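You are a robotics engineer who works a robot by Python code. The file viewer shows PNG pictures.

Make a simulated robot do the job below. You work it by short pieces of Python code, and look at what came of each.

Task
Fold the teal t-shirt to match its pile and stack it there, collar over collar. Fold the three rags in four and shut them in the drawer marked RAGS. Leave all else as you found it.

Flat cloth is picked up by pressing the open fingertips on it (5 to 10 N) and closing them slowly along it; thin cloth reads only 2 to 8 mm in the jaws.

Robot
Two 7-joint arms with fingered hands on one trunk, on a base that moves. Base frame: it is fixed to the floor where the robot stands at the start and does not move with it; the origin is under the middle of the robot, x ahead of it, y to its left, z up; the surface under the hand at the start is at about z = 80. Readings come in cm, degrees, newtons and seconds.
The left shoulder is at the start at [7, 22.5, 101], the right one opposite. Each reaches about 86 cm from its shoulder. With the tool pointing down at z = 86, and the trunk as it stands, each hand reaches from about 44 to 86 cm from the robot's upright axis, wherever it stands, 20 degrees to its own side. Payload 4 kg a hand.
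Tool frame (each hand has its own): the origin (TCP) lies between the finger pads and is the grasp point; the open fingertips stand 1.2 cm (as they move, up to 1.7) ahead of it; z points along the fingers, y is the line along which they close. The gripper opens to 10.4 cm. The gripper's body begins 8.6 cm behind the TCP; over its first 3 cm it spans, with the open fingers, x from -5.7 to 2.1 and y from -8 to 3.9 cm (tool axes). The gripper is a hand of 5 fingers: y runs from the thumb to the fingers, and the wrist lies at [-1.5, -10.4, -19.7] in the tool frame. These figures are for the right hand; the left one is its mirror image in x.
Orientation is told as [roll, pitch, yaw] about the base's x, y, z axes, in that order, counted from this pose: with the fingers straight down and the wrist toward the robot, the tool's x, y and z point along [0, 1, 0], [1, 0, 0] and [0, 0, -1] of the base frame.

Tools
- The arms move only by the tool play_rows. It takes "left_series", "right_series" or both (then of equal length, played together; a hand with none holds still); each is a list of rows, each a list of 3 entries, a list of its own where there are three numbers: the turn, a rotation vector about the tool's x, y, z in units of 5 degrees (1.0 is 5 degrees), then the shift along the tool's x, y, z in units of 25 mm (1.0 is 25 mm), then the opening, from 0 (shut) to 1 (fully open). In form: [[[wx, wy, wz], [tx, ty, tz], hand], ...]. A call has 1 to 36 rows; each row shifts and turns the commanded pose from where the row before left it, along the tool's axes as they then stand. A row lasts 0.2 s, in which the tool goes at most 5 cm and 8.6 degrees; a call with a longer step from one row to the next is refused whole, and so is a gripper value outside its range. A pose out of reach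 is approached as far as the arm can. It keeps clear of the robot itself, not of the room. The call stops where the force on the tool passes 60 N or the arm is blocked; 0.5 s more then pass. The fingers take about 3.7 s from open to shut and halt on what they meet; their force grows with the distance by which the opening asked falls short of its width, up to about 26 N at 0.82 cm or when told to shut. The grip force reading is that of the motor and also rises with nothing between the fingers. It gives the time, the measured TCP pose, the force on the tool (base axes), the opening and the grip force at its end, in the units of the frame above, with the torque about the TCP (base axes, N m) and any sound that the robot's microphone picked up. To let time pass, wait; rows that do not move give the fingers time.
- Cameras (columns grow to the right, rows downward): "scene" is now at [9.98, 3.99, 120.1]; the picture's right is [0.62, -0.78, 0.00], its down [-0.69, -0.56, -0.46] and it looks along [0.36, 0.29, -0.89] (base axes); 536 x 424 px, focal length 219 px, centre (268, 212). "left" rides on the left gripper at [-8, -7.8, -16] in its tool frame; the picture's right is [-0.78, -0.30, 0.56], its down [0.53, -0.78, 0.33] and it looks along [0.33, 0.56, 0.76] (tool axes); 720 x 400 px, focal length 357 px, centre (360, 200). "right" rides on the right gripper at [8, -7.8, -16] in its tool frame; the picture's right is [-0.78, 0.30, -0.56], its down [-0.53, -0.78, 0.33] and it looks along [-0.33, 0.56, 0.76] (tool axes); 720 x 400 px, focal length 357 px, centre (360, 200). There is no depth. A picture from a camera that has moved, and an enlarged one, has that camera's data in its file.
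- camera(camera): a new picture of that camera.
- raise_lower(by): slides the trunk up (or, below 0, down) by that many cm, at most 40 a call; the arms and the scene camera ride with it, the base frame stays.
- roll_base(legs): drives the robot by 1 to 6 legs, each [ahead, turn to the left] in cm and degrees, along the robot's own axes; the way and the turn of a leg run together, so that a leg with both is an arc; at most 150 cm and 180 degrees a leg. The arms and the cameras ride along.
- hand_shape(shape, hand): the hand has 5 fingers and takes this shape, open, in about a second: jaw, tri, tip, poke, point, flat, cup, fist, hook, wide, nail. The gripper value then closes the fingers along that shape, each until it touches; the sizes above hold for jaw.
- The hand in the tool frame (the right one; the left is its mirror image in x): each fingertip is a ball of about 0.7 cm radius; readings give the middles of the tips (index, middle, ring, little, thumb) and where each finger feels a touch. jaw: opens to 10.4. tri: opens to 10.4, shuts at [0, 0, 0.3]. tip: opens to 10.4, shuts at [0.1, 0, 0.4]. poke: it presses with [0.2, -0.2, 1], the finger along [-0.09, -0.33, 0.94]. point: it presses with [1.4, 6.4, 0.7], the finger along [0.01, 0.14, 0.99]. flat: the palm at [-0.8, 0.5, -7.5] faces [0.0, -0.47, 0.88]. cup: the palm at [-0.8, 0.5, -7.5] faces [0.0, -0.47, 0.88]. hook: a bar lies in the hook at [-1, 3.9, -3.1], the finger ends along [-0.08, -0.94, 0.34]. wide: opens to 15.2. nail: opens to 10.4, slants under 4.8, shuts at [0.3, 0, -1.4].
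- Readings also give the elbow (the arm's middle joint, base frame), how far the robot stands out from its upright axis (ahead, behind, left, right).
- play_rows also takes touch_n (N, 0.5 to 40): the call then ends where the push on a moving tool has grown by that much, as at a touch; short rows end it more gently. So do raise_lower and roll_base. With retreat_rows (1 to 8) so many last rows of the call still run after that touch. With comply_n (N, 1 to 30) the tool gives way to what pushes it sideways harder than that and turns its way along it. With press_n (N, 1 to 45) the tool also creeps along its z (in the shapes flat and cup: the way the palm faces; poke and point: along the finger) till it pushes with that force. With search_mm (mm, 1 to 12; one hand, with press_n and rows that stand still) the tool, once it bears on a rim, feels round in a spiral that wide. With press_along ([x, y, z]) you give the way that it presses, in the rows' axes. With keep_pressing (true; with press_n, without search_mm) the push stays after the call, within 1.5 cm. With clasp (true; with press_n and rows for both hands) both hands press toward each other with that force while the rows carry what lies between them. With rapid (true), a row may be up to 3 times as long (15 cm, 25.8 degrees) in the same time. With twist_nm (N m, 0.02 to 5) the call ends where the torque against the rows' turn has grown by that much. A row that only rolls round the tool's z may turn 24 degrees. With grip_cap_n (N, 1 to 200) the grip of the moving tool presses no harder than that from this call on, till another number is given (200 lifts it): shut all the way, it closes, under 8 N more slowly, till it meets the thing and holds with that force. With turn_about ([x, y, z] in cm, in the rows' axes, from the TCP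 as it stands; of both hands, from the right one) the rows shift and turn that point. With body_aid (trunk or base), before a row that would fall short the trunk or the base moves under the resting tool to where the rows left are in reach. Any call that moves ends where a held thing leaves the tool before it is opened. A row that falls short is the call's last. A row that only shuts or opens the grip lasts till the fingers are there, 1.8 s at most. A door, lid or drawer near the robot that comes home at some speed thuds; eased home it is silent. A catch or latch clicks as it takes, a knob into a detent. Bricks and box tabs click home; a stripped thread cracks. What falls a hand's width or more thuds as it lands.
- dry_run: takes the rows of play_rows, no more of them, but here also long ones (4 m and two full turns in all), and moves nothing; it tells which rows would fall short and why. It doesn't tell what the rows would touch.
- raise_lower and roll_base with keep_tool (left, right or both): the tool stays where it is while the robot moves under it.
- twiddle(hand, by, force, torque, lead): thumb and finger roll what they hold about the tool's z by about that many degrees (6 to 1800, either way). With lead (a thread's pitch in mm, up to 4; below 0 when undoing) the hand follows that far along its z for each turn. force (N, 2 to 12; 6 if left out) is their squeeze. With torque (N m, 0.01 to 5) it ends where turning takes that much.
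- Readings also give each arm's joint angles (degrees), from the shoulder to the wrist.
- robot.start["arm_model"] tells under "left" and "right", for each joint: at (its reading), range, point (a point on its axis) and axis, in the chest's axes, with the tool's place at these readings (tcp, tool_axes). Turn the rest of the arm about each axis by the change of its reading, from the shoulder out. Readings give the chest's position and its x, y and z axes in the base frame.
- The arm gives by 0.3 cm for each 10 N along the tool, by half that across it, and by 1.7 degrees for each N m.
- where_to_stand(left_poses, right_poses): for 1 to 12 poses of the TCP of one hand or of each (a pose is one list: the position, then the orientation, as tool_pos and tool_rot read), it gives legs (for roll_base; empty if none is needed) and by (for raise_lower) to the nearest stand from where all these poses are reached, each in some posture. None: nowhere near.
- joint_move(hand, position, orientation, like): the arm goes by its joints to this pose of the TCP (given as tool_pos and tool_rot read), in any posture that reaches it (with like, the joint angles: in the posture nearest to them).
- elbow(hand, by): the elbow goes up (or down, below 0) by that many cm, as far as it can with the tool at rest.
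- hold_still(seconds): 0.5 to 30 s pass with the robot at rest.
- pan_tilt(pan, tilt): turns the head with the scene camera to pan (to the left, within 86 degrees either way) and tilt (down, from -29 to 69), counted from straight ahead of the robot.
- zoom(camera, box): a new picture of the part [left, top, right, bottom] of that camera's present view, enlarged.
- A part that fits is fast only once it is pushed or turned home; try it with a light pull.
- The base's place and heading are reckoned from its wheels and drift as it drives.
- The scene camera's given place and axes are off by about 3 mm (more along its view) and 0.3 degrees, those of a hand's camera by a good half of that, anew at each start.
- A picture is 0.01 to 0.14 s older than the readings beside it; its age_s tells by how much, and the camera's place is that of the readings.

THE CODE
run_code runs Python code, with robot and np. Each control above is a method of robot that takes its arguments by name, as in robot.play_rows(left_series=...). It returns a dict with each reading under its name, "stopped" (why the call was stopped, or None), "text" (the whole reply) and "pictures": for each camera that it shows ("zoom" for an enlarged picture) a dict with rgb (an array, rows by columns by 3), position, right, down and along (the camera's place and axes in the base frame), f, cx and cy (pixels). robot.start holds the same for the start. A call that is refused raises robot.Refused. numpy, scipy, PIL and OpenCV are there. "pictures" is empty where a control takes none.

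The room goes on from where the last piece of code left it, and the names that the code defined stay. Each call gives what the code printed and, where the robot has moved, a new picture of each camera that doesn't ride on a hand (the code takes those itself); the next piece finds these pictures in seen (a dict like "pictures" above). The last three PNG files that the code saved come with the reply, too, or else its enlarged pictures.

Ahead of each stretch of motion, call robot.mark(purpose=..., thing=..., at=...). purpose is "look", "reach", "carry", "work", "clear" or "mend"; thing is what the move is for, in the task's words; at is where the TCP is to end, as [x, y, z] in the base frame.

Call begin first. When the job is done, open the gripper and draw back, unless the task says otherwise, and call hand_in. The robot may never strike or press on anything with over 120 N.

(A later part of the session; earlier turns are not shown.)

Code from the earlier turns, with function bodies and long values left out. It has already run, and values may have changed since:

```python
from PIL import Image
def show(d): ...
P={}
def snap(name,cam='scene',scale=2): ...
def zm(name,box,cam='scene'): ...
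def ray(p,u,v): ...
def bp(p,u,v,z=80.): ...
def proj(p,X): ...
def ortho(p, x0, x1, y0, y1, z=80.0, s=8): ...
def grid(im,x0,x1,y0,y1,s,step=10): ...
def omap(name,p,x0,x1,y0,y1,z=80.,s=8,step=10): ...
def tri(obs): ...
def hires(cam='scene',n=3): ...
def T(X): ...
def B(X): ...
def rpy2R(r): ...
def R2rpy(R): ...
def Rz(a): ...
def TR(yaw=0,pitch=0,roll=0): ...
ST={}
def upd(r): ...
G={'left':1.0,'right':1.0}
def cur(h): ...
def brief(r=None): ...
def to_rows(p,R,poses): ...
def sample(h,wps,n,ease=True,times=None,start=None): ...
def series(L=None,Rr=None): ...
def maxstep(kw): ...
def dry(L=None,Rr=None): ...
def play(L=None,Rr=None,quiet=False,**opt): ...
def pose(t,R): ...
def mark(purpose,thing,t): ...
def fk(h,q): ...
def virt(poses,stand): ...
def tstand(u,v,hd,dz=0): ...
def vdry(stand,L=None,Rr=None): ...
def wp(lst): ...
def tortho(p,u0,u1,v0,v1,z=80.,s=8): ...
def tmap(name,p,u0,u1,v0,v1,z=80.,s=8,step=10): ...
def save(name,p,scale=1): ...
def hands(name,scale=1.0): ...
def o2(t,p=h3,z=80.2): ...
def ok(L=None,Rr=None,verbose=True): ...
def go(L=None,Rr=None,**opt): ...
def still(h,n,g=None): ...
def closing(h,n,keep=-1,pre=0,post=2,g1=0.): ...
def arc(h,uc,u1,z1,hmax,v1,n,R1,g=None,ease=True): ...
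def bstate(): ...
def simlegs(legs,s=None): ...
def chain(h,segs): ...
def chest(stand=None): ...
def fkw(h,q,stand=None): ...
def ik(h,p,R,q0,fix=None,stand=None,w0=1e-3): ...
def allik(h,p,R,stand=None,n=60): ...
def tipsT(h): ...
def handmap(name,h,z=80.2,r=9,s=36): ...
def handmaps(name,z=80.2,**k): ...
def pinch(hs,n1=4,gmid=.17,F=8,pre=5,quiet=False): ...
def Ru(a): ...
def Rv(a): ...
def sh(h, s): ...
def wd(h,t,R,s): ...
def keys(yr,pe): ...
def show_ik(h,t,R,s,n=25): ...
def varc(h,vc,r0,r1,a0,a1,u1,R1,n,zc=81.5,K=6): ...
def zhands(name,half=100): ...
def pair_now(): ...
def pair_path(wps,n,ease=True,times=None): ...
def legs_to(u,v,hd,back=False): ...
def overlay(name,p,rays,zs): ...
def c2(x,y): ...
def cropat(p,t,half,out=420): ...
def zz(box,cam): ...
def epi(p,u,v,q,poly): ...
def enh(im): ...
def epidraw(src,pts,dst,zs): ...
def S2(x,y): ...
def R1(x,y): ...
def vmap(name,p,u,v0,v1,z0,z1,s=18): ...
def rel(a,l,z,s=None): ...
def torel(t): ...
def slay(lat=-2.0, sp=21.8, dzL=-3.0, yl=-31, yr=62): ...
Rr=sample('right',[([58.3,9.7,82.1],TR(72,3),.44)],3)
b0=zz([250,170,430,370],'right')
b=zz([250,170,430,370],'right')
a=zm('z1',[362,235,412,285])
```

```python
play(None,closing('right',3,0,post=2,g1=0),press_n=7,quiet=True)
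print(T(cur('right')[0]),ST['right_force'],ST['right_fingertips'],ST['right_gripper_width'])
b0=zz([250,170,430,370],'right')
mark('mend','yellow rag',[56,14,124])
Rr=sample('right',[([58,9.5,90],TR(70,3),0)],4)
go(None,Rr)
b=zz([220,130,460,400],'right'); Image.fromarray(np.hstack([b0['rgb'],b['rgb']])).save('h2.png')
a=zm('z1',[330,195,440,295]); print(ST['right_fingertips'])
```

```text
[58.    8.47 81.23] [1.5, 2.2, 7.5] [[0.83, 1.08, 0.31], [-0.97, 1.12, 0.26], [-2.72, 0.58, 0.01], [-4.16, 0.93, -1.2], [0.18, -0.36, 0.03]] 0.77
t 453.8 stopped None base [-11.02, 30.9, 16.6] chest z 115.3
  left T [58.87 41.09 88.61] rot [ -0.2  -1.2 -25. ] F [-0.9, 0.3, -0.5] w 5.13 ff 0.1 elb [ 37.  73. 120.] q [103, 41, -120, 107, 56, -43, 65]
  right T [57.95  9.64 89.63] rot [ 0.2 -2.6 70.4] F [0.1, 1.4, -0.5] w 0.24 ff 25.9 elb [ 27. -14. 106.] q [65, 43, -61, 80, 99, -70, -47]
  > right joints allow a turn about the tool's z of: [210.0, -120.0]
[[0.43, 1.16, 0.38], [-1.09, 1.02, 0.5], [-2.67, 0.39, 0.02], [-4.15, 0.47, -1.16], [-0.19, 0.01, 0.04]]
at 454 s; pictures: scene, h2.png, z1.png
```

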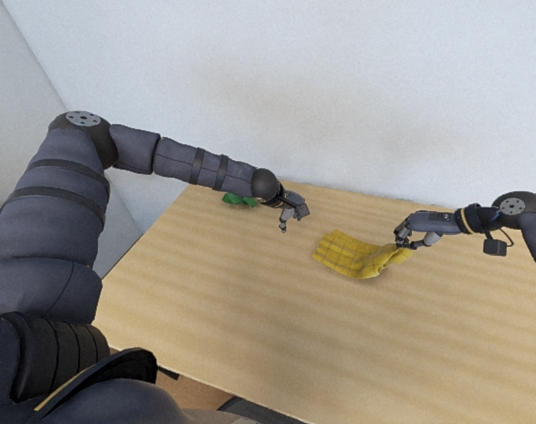

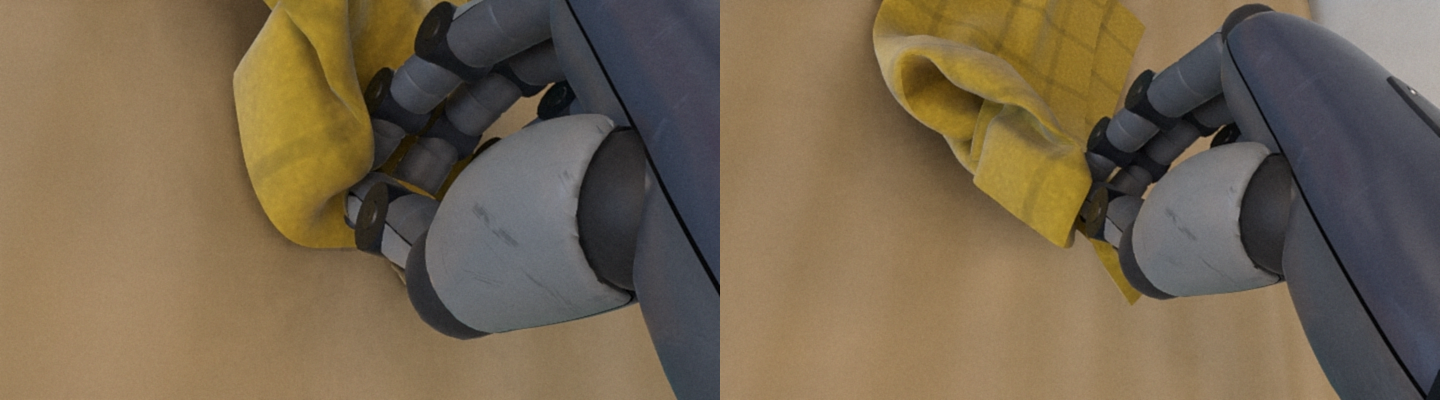

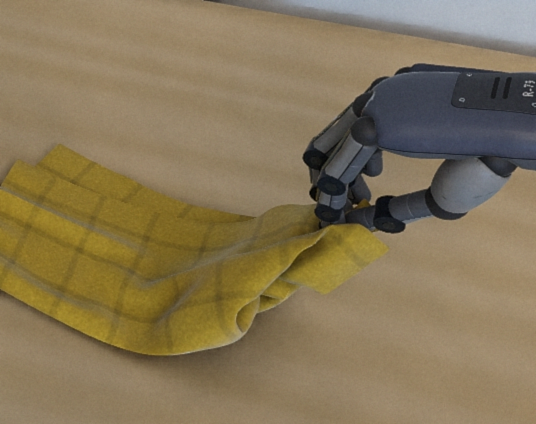

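```python
Rr=sample('right',[([58,17,102],TR(62,8),0),([58,20,122],TR(50,25),0)],13)
go(None,Rr)
p=hires('scene',3); P['y12']=p; Image.fromarray(p['rgb']).save('s1.png')
hands('y12'); print(ST['right_fingertips'])
```

```text
t 456.9 stopped None base [-11.02, 30.9, 16.6] chest z 115.06
  left T [58.87 41.09 88.61] rot [ -0.2  -1.2 -25. ] F [-1.0, -0.2, -1.5] w 5.13 ff 0.0 elb [ 37.  73. 120.] q [103, 41, -120, 107, 57, -43, 65]
  right T [ 58.09  20.01 121.94] rot [  0.  -24.9  50. ] F [0.5, 1.8, -0.6] w 0.24 ff 25.8 elb [ 31. -12. 116.] q [90, 39, -53, 93, 93, -66, 0]
  > right joints allow a turn about the tool's z of: [190.0, -100.0]
[[0.43, 1.16, 0.38], [-1.09, 1.02, 0.5], [-2.67, 0.39, 0.02], [-4.15, 0.47, -1.16], [-0.22, 0.12, 0.05]]
at 459 s; pictures: scene, s1.png, y12.png
```

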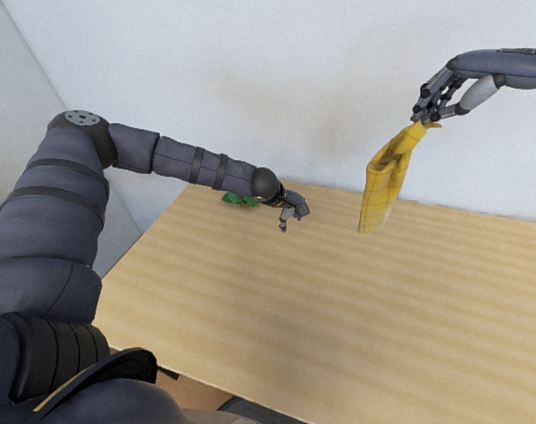

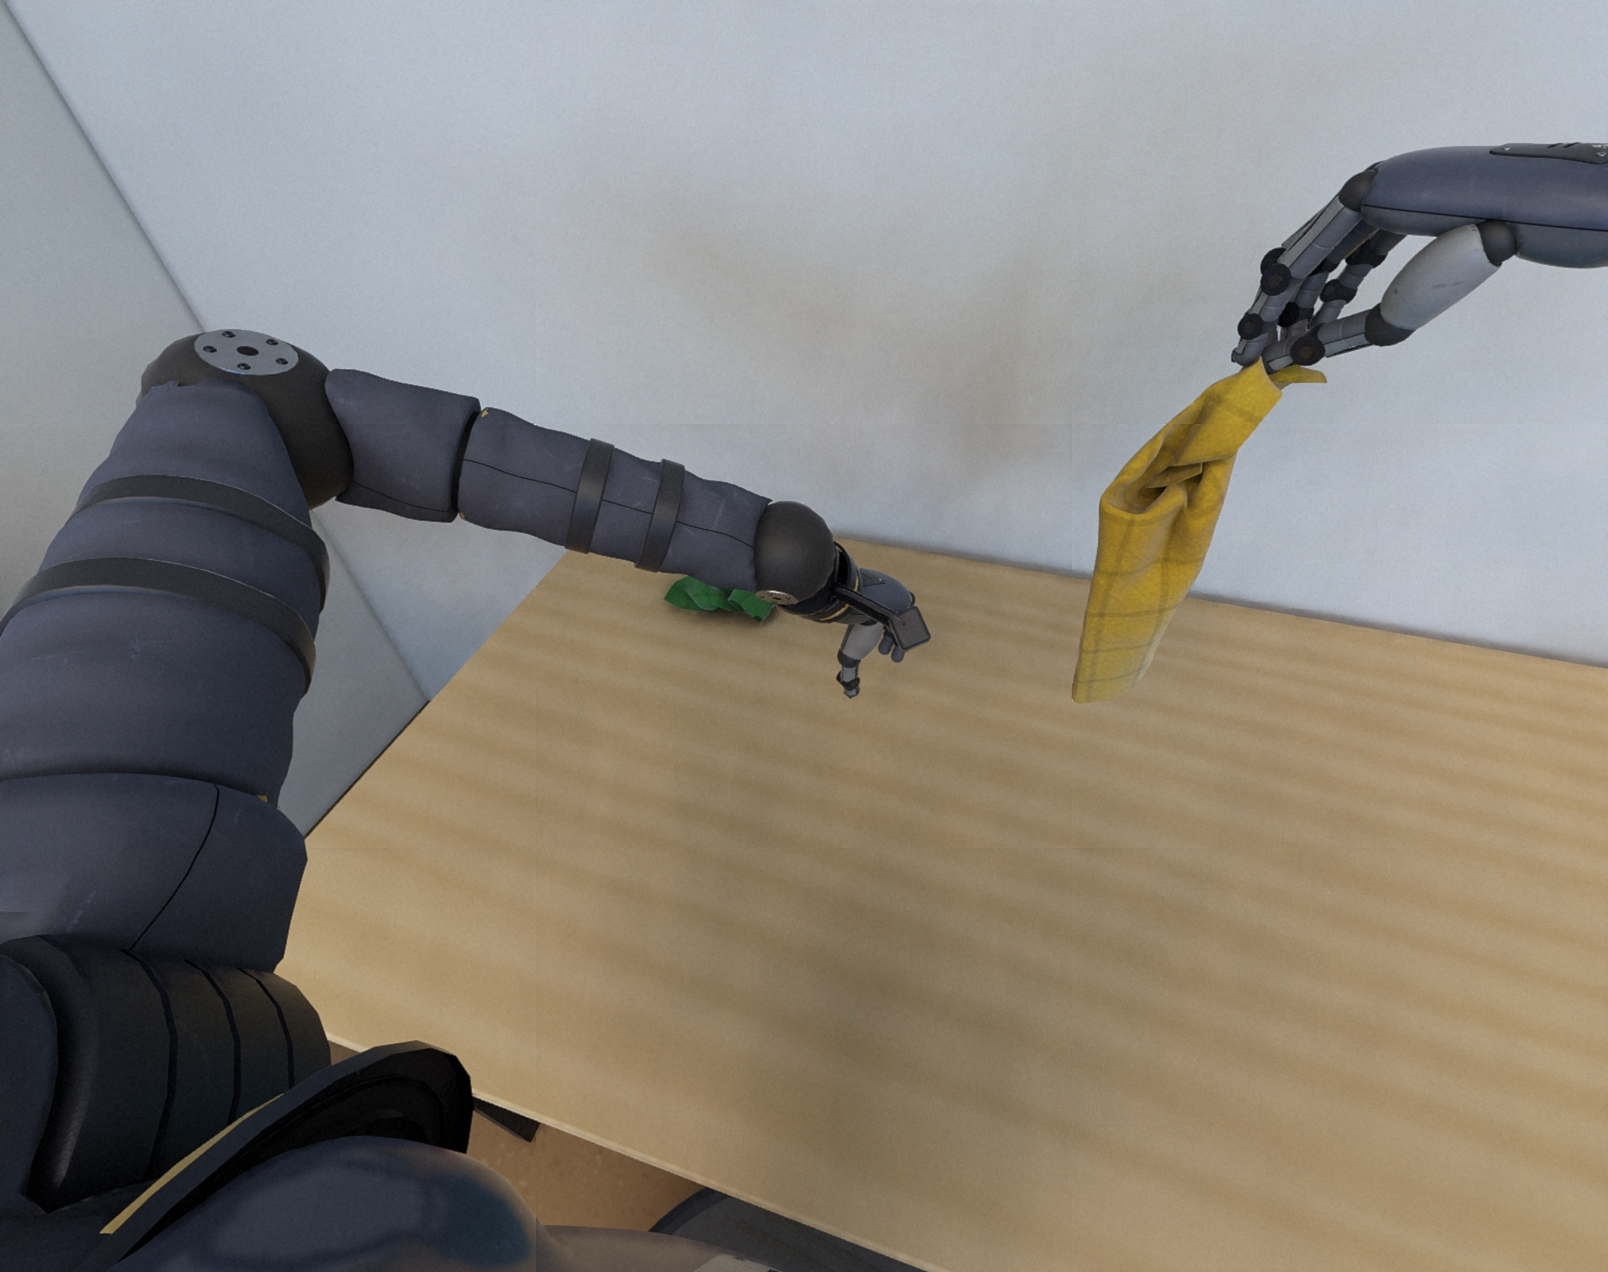

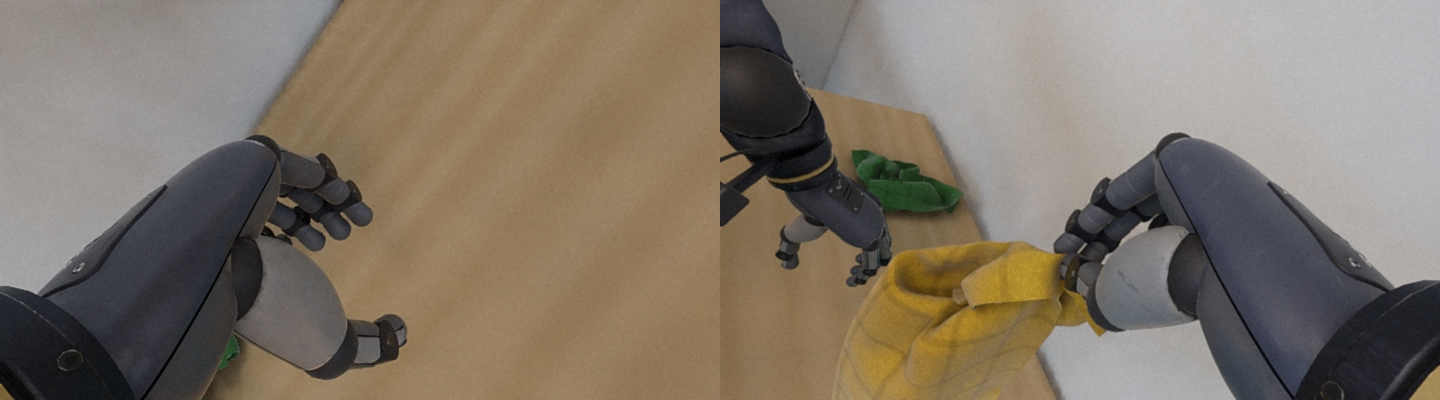

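```python
a=zm('z1',[335,165,425,245]); Image.fromarray(a['rgb']).resize((1072,848),Image.LANCZOS).save('z1.png')
a=zm('z2',[350,105,450,190]); Image.fromarray(a['rgb']).resize((1072,848),Image.LANCZOS).save('z2.png')
b=zz([100,200,420,400],'right'); Image.fromarray(b['rgb']).save('h2.png')
```

```text
at 459 s; pictures: z1.png, z2.png, h2.png
```

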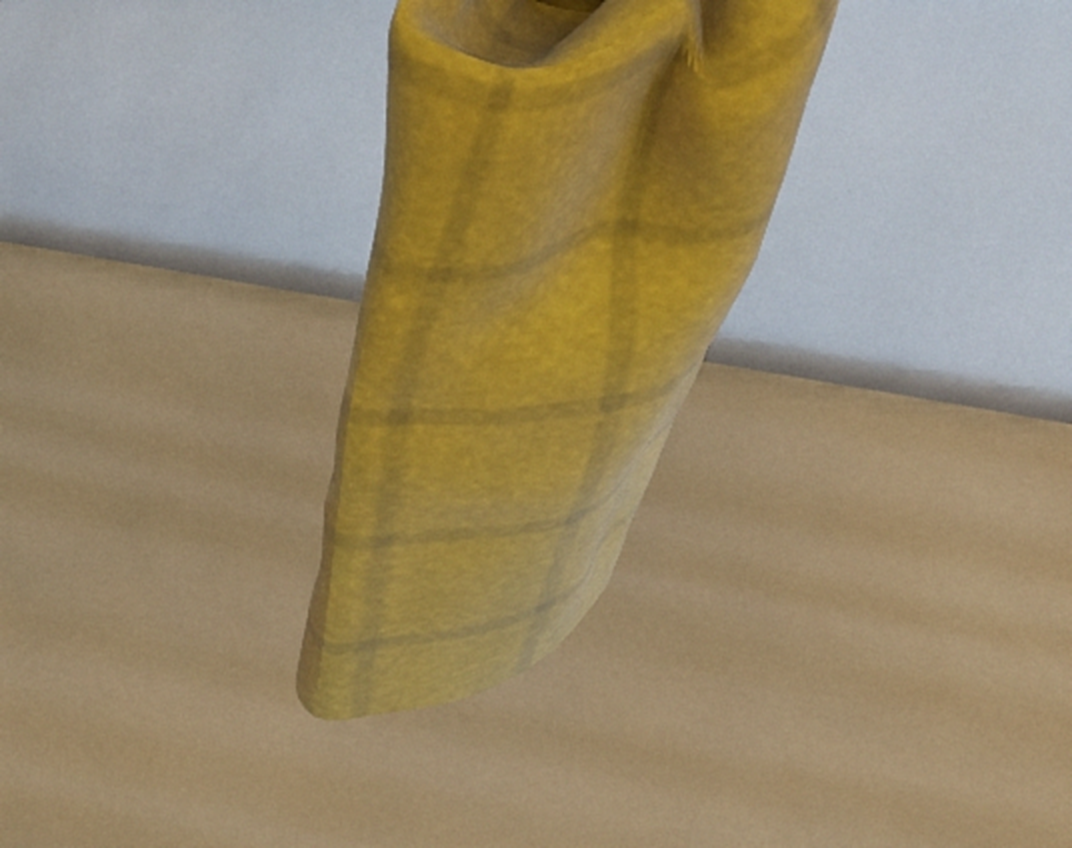

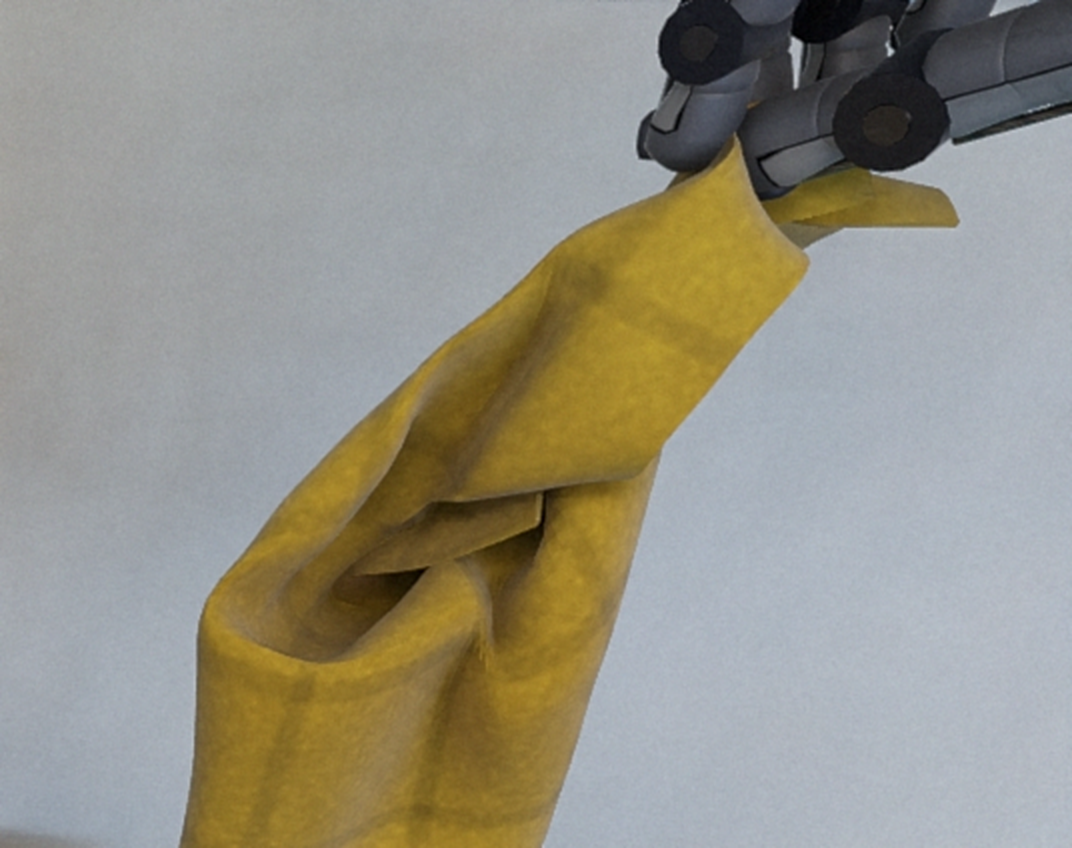

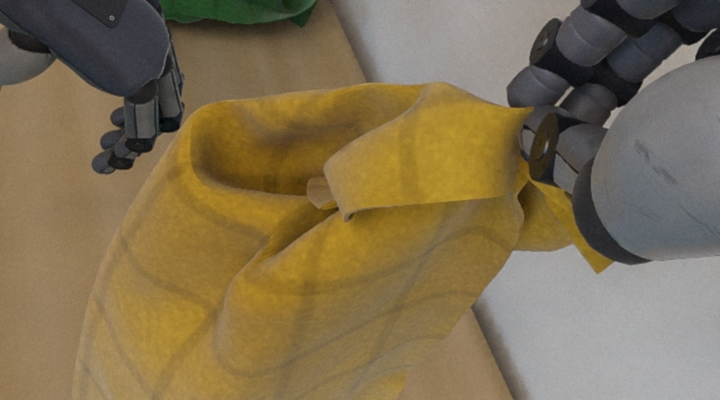

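```python
Rr=sample('right',[([47,22,122],TR(118,20),0)],14)
L=sample('left',[([53,42,95],TR(-20,0,-25),.5),([49,39,98],TR(-15,0,-52),.5)],14)
L2=L+sample('left',[([48,26,95],TR(-15,0,-52),.5)],5,start=L[-1])
r=robot.dry_run(**series(L2,Rr+[Rr[-1]]*5)); print(r['text']); print(maxstep(series(L,Rr)))
show_ik('left',[48,26,95],TR(-15,0,-52),None)
show_ik('right',[47,22,122],TR(118,20),None)
```

```text
every row is in reach
left fingertips at the last pose, as now bent (base frame): [[38.7, 41.3, 95.2], [38.6, 42.3, 93.9], [38.4, 43.6, 92.9], [38.5, 45.6, 92.4], [32.0, 41.0, 94.8]]
right fingertips at the last pose, as now bent (base frame): [[34.7, 37.9, 122.0], [35.8, 39.1, 122.0], [37.4, 39.8, 122.1], [38.5, 40.8, 123.3], [35.9, 37.8, 122.0]]
{'left_series': (np.float64(1.75), np.float64(4.71)), 'right_series': (np.float64(1.01), np.float64(6.09))}
left [48, 26, 95]
     [ 31.  28. -37. 121.  49. -62.  64.] [28. 67. 90.]
     [  33.   30.  -40.  121. -131.   60. -114.] [28. 68. 91.]
     [ 43.  38. -52. 121.  50. -51.  75.] [31. 72. 96.]
     [  44.   39.  -54.  121. -130.   49. -103.] [31. 72. 97.]
     [ 53.  43. -65. 121.  49. -43.  85.] [ 32.  74. 101.]
     [  65.   45.  -79.  121. -134.   36.  -86.] [ 34.  75. 105.]
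     [ 67.  46. -81. 121.  45. -35.  96.] [ 34.  75. 106.]
     [  87.   45. -105.  121.   33.  -25.  119.] [ 36.  74. 113.]
     [ 102.   40. -122.  121.   11.  -21.  150.] [ 37.  72. 120.]
     [ 114.   32. -138.  121.  -18.  -21. -172.] [ 38.  68. 125.]
     [ 121.   24. -147.  121.  -34.  -26. -149.] [ 38.  65. 129.]
right [47, 22, 122]
     [ 84.  14. -28.  69. -61. 115. 136.] [ 37.  -0. 114.]
     [  84.   14.  -28.   69.  119. -115.  -44.] [ 37.  -0. 114.]
     [  96.   26.  -57.   69.  140. -102.  -55.] [ 35.  -6. 119.]
     [ 99.  27. -63.  69. -37. 100. 122.] [ 34.  -7. 121.]
     [116.  31. -94.  69. 164. -93. -72.] [ 31.  -8. 128.]
     [ 138.   21. -137.   69. -164.  -93.  -95.] [ 27.  -3. 137.]
     [ 141.   17. -147.   69.   24.   95.   79.] [ 26.  -1. 139.]
at 459 s; pictures: scene
```

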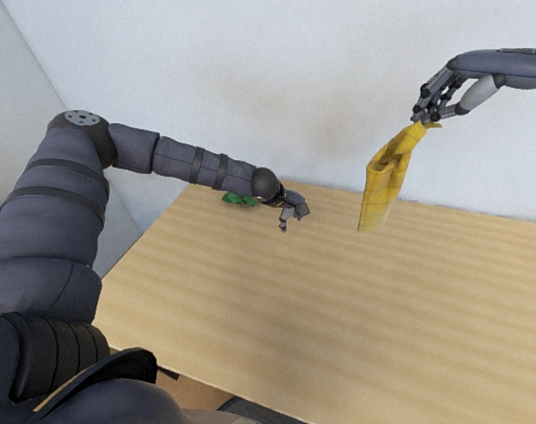

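```python
mark('mend','yellow rag',[52,26,95])
Rr=sample('right',[([50,21,122],TR(116,20),0)],14)
L=sample('left',[([55,41,94],TR(-20,0,-25),.5),([53,38,98],TR(-15,0,-52),.5)],14)
go(L,Rr)
p=hires('scene',3); P['y13']=p; Image.fromarray(p['rgb']).save('s1.png')
hands('y13')
```

```text
t 462.5 stopped None base [-11.02, 30.9, 16.6] chest z 115.41
  left T [53.   38.04 98.03] rot [-52.1   0.2 -15. ] F [1.0, 0.0, -1.6] w 5.14 ff 0.0 elb [ 29.  81. 117.] q [96, 62, -109, 114, 99, -16, 52]
  right T [ 50.01  21.09 122.  ] rot [  0.  -20.  115.8] F [0.5, 0.1, -1.3] w 0.22 ff 25.7 elb [ 36.  -3. 118.] q [92, 20, -46, 62, 128, -109, -54]
  > left joints allow a turn about the tool's z of: [0.0, 0.0]
  > right joints allow a turn about the tool's z of: [220.0, -20.0]
at 463 s; pictures: scene, s1.png, y13.png
```

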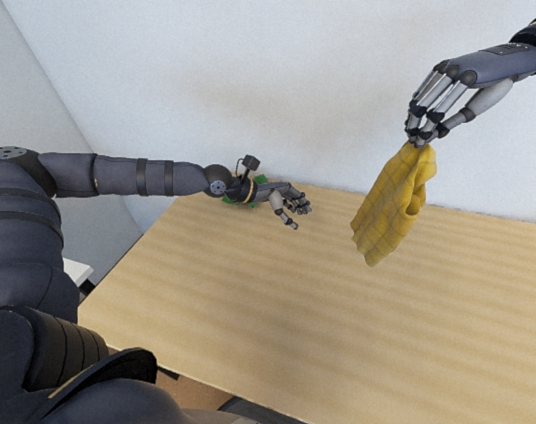

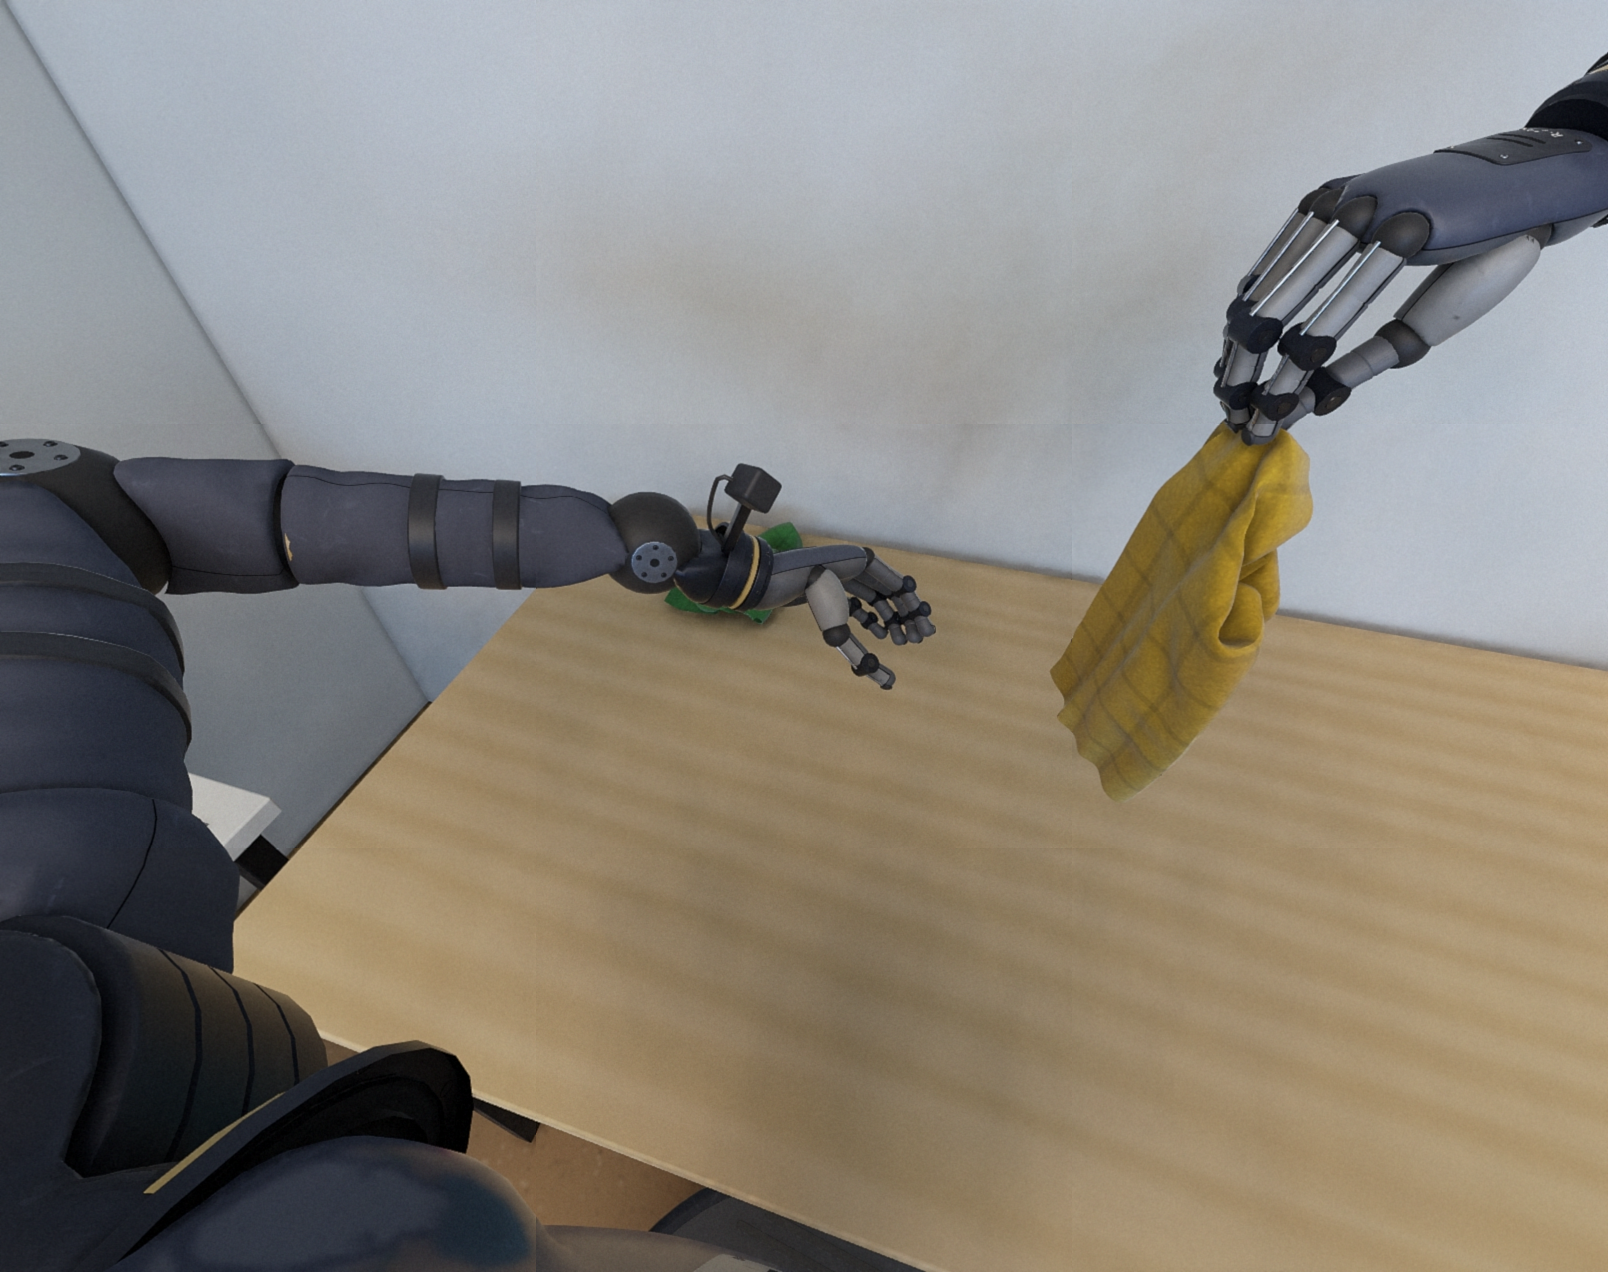

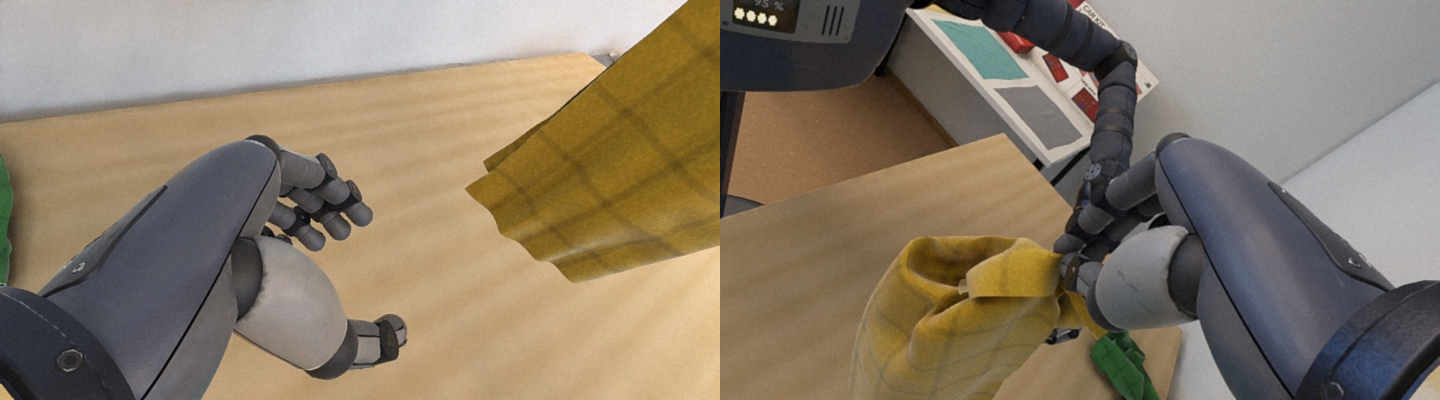

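```python
a=zm('z1',[335,200,405,275]); b=zz([430,100,650,300],'left'); P['ya']=a; P['yb']=b
Image.fromarray(b['rgb']).save('h2.png')
for nm,(x1,y1,x2,y2) in dict(upper=(1051,673,465,189),w1=(1058,716,499,233),w2=(1080,757,535,260),crease=(1115,800,574,282)).items():
    X,e=tri([(P['y13'],x1,y1),(P['y13L'],x2,y2)]); print(nm,T(X).round(2),e)
```

```text
upper [56.   25.81 96.25] [array([ 0.8, -1.1]), array([-0.3,  1.4])]
w1 [52.04 24.97 95.31] [array([-0.3,  0.4]), array([ 0.1, -0.5])]
w2 [49.04 23.02 94.52] [array([-0.1,  0.1]), array([ 0. , -0.2])]
crease [46.19 20.37 93.87] [array([-0.9,  0.9]), array([ 0.2, -1.1])]
at 463 s; pictures: z1.png, h2.png
```

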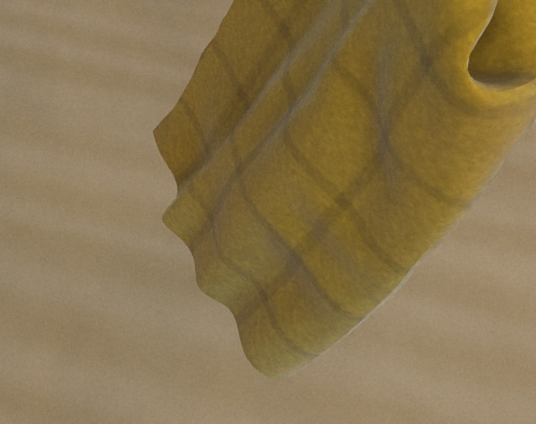

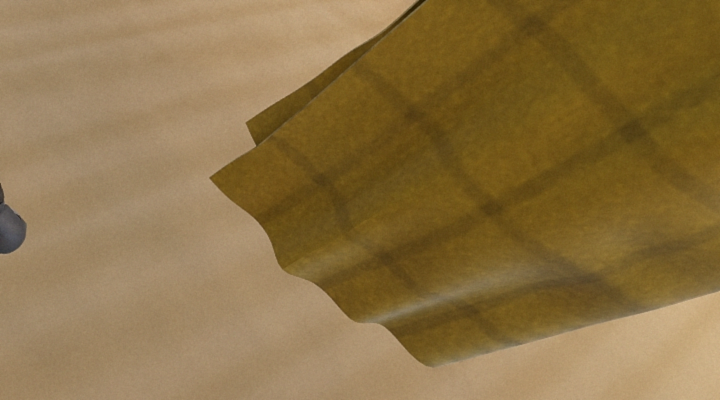

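```python
mark('mend','yellow rag',[56,7,84])
Rr=sample('right',[([54,30,117],TR(98,12),0),([56,33,111],TR(90,8),0),([56,29,106],TR(88,8),0),([56,18,95.5],TR(88,12),0),([56,5,84],TR(86,22),0)],26,times=[4,6.5,8.5,13,17.5])
L=sample('left',[([53,50,99],TR(-22,0,-25),.5),([53,53,97],TR(-28,5,0),.5)],12); L=L+[L[-1]]*14
go(L,Rr)
p=hires('scene',3); P['y14']=p
a=zm('z1',[290,205,430,315]); Image.fromarray(a['rgb']).resize((1072,848),Image.LANCZOS).save('z1.png')
tmap('m1',a,42,72,-3,45,80.6,s=22,step=5)
hands('y14')
```

```text
t 468.6 stopped None base [-11.02, 30.9, 16.6] chest z 115.37
  left T [52.98 52.96 96.98] rot [  0.   -5.1 -27.7] F [-0.2, 0.0, 0.9] w 5.14 ff 0.1 elb [ 24.  84. 118.] q [108, 72, -110, 124, 68, -49, 38]
  right T [56.1   4.99 83.96] rot [ -0.  -21.6  86. ] F [0.6, 1.4, -0.2] w 0.22 ff 25.9 elb [ 25. -12. 101.] q [53, 41, -48, 59, 118, -82, -88]
  > left joints allow a turn about the tool's z of: [200.0, -130.0]
  > right joints allow a turn about the tool's z of: [240.0, -90.0]
at 469 s; pictures: scene, z1.png, m1.png, y14.png
```

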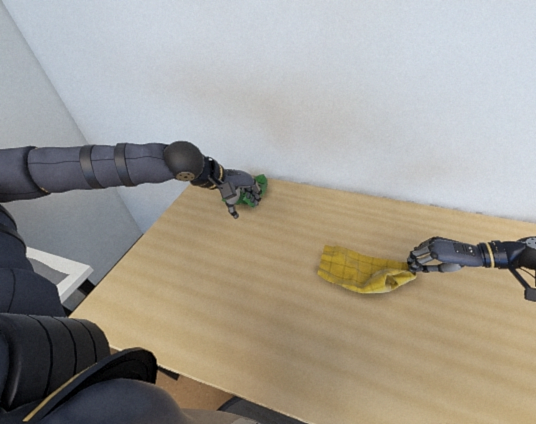

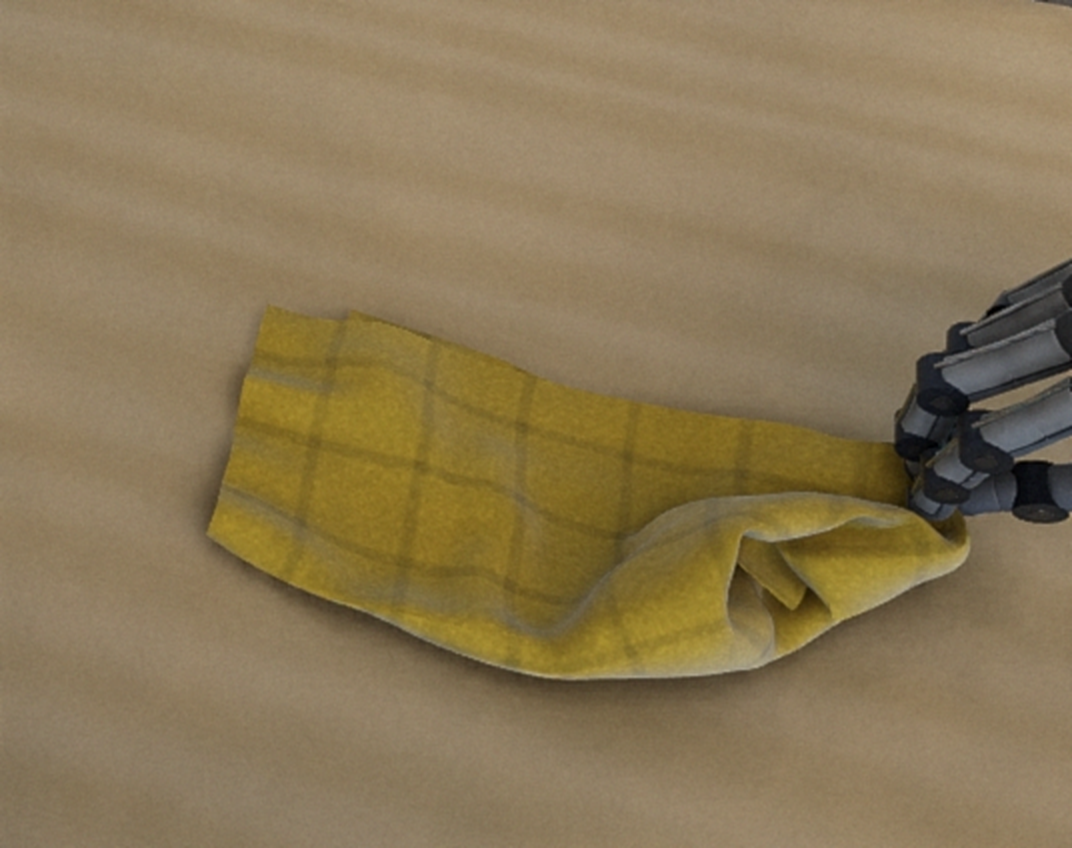

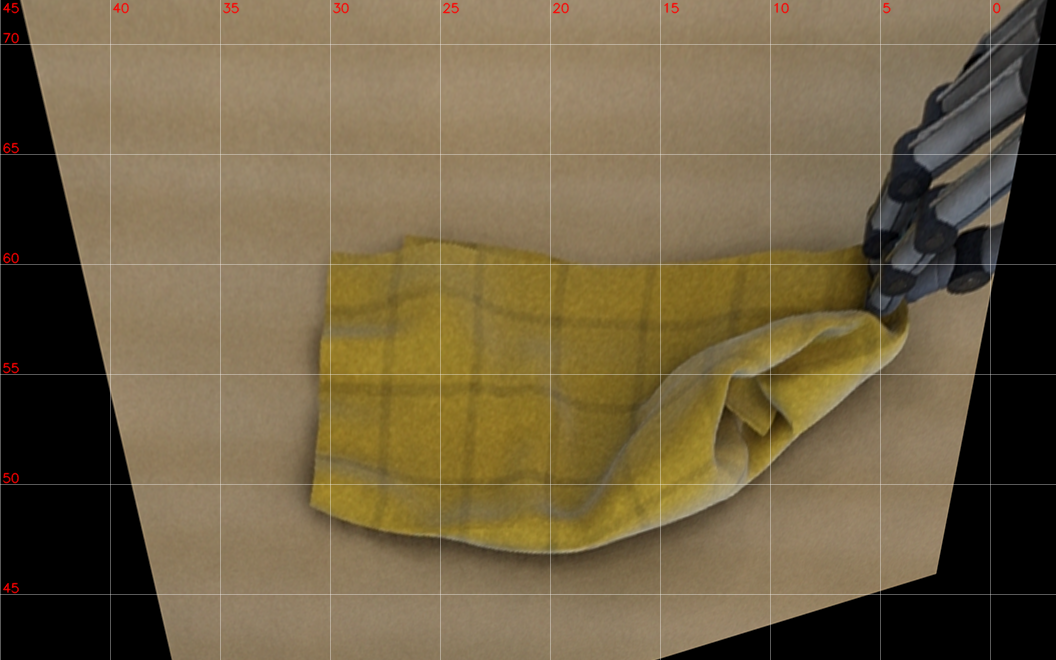

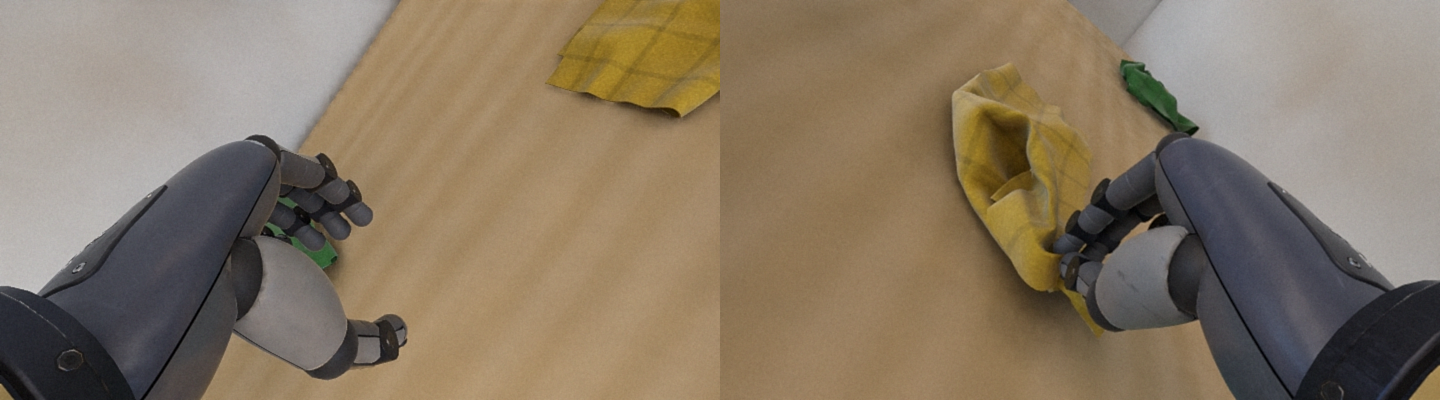

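```python
mark('mend','yellow rag',[52.6,28.1,81.3])
Rr=chain('right',[([([56.1,4.7,84.3],None,.25)],4),([([56,2.5,87],TR(86,20),.35),([55,9,91],TR(87,12),.48),([52.9,25,88],TR(88,2),.48),([52.6,28.3,82.6],TR(88,1),.48)],17)])
go(None,Rr)
handmap('h1','right',80.6)
a=zm('z1',[290,205,430,315]); Image.fromarray(a['rgb']).resize((1072,848),Image.LANCZOS).save('z1.png')
hands('y15')
```

```text
t 473.4 stopped None base [-11.02, 30.9, 16.6] chest z 115.25
  left T [52.97 52.96 96.98] rot [  0.   -5.1 -27.7] F [-0.5, 0.9, -0.7] w 5.14 ff 0.0 elb [ 24.  84. 118.] q [108, 72, -110, 124, 69, -49, 38]
  right T [52.52 28.29 82.82] rot [-0.1 -1.7 87.9] F [-0.3, -0.2, 0.5] w 4.84 ff 0.1 elb [ 32.  -5. 101.] q [60, 25, -69, 84, 89, -65, -44]
  > right joints allow a turn about the tool's z of: [130.0, -130.0]
at 473 s; pictures: scene, h1.png, z1.png, y15.png
```

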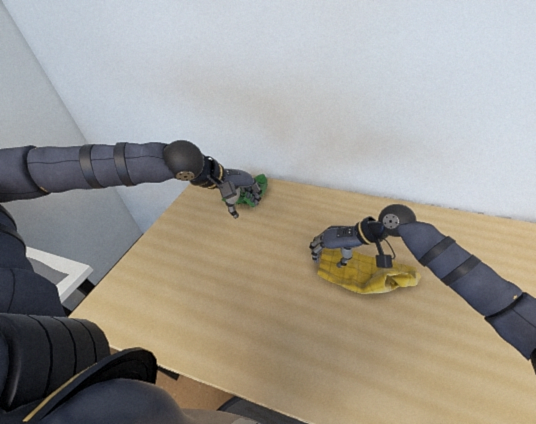

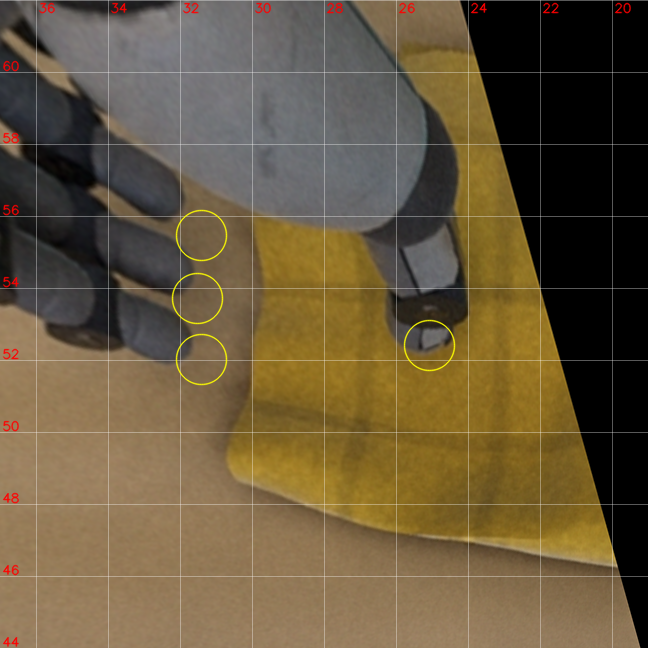

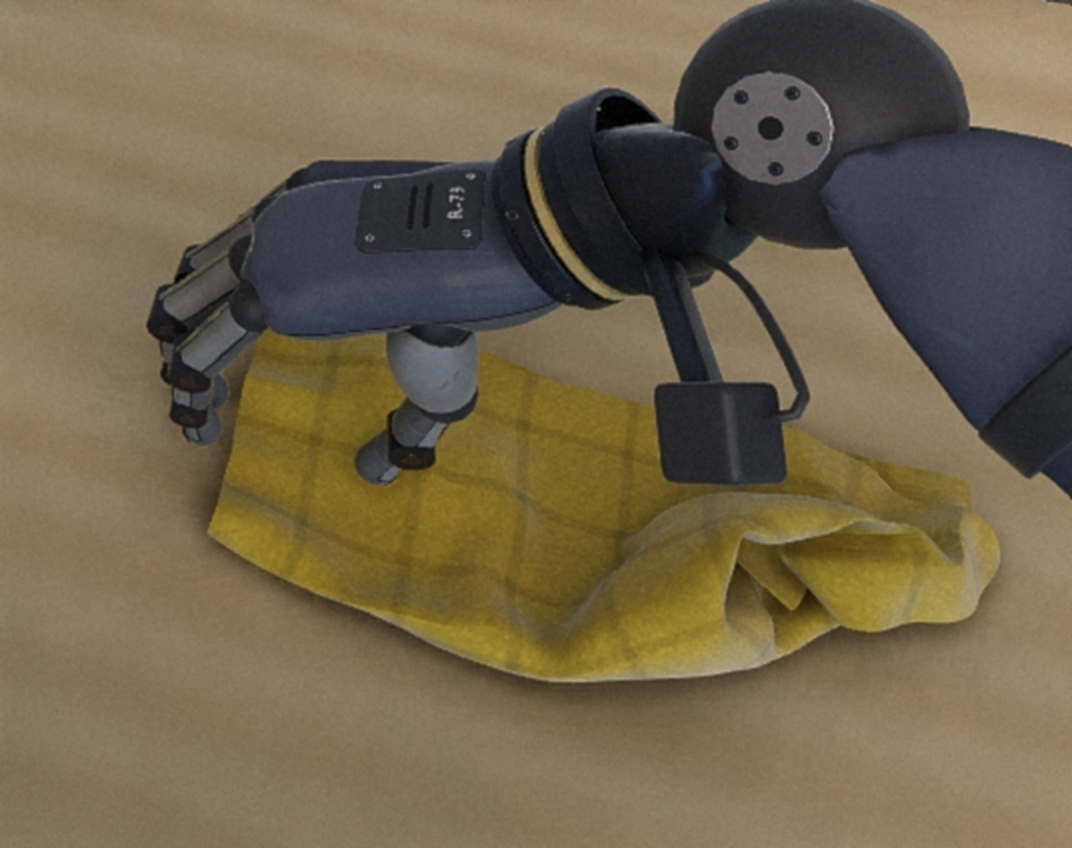

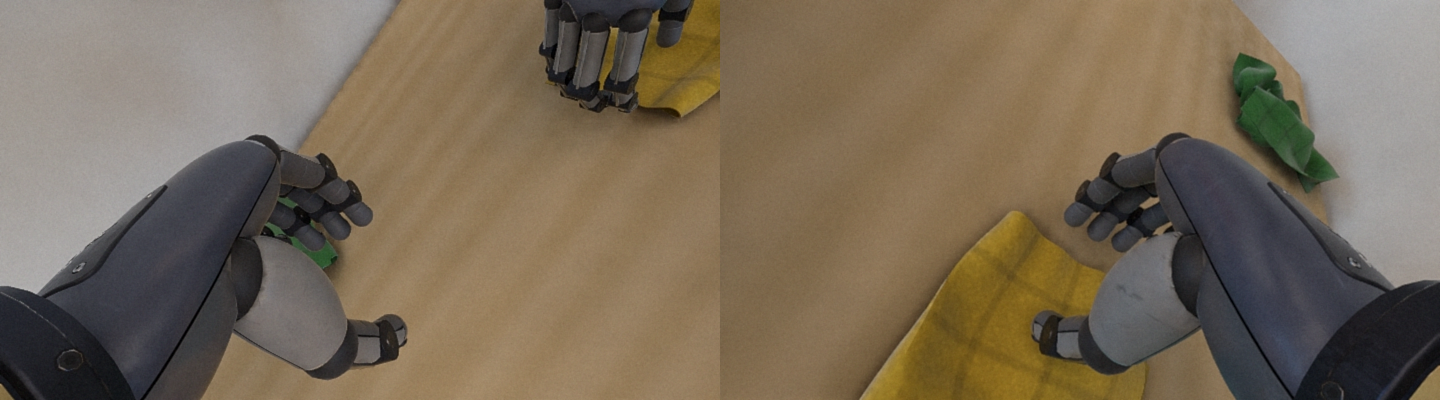

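```python
Rr=sample('right',[([53.0,27.8,82.0],TR(88,1),.48)],1); Rr=Rr+[Rr[-1]]*5
play(None,Rr,press_n=9,keep_pressing=True,quiet=True)
print(T(cur('right')[0]),ST['right_force'],ST['right_fingertips'])
play(None,closing('right',4,0,post=0,g1=.27),press_n=9,keep_pressing=True,quiet=True)
print(T(cur('right')[0]),ST['right_force'],ST['right_fingertips'])
a=zz([250,170,430,370],'right'); b=zz([520,0,720,140],'left')
Image.fromarray(np.hstack([a['rgb'],b['rgb']])).save('h2.png')
```

```text
[53.02 27.9  81.23] [1.2, -0.3, 9.7] [[0.61, 3.09, 0.4], [-1.06, 3.24, 0.38], [-2.83, 3.23, -0.04], [-4.28, 3.35, -1.23], [-0.07, -3.3, 0.24]]
[53.02 28.01 81.14] [1.4, 0.9, 10.3] [[0.56, 1.86, 0.39], [-1.07, 1.89, 0.37], [-2.79, 1.59, -0.01], [-4.29, 1.72, -1.15], [0.06, -1.55, 0.02]]
at 477 s; pictures: scene, h2.png
```

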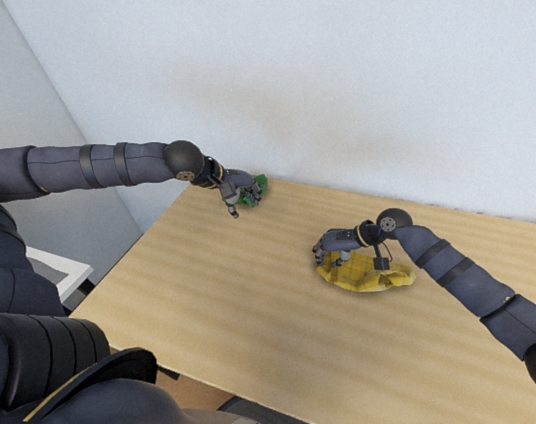

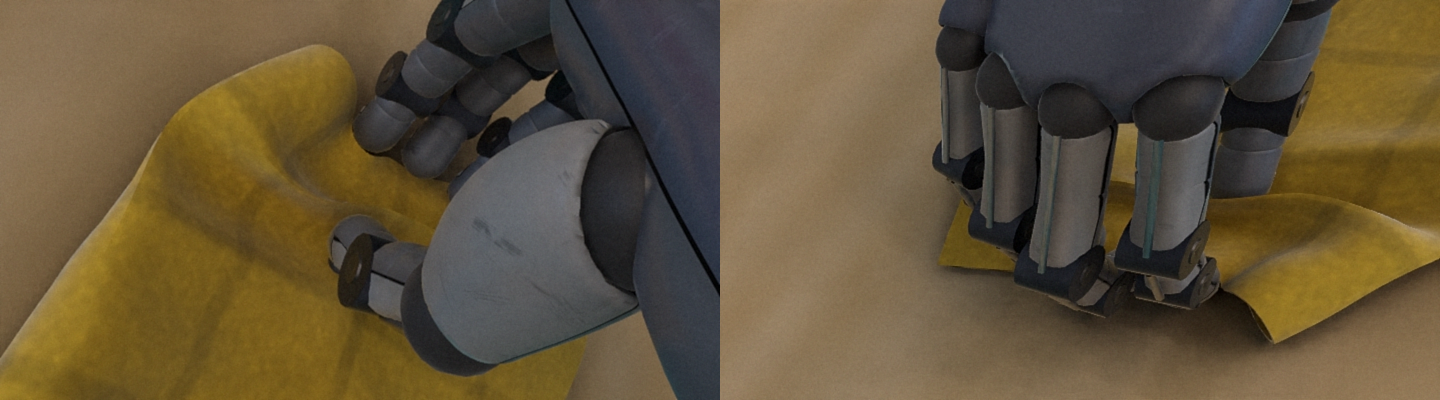

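```python
play(None,closing('right',4,0,post=2,g1=0),press_n=9,quiet=True)
print(T(cur('right')[0]),ST['right_force'],ST['right_fingertips'],ST['right_gripper_width'])
a=zz([250,170,430,370],'right'); b=zz([520,0,720,140],'left')
Image.fromarray(np.hstack([a['rgb'],b['rgb']])).save('h2.png')
assert ST['right_gripper_width']>.55
mark('mend','yellow rag',[55,20,114])
Rr=sample('right',[([53.2,26.5,90],TR(88,1),0),([55,20,114],TR(86,5),0)],11)
go(None,Rr)
p=hires('scene',3); P['y16']=p
a=zm('z1',[330,130,470,290]); Image.fromarray(a['rgb']).resize((1072,848),Image.LANCZOS).save('z1.png')
hands('y16')
```

```text
[53.13 27.96 81.1 ] [1.9, 2.9, 10.0] [[0.65, 1.06, 0.26], [-1.09, 0.9, 0.32], [-2.77, 0.65, 0.09], [-4.24, 0.81, -1.21], [0.18, -0.33, -0.03]] 0.65
t 481.4 stopped None base [-11.02, 30.9, 16.6] chest z 115.28
  left T [52.97 52.96 96.98] rot [  0.   -5.1 -27.7] F [-0.4, 0.4, -0.3] w 5.14 ff 0.0 elb [ 24.  84. 118.] q [108, 72, -110, 124, 69, -49, 38]
  right T [ 55.13  20.17 113.5 ] rot [ 0.3 -4.4 86.1] F [-0.3, -0.4, 0.1] w 0.13 ff 25.9 elb [ 34.  -7. 116.] q [88, 28, -54, 76, 108, -92, -37]
  > right joints allow a turn about the tool's z of: [210.0, -50.0]
at 482 s; pictures: scene, h2.png, z1.png, y16.png
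```

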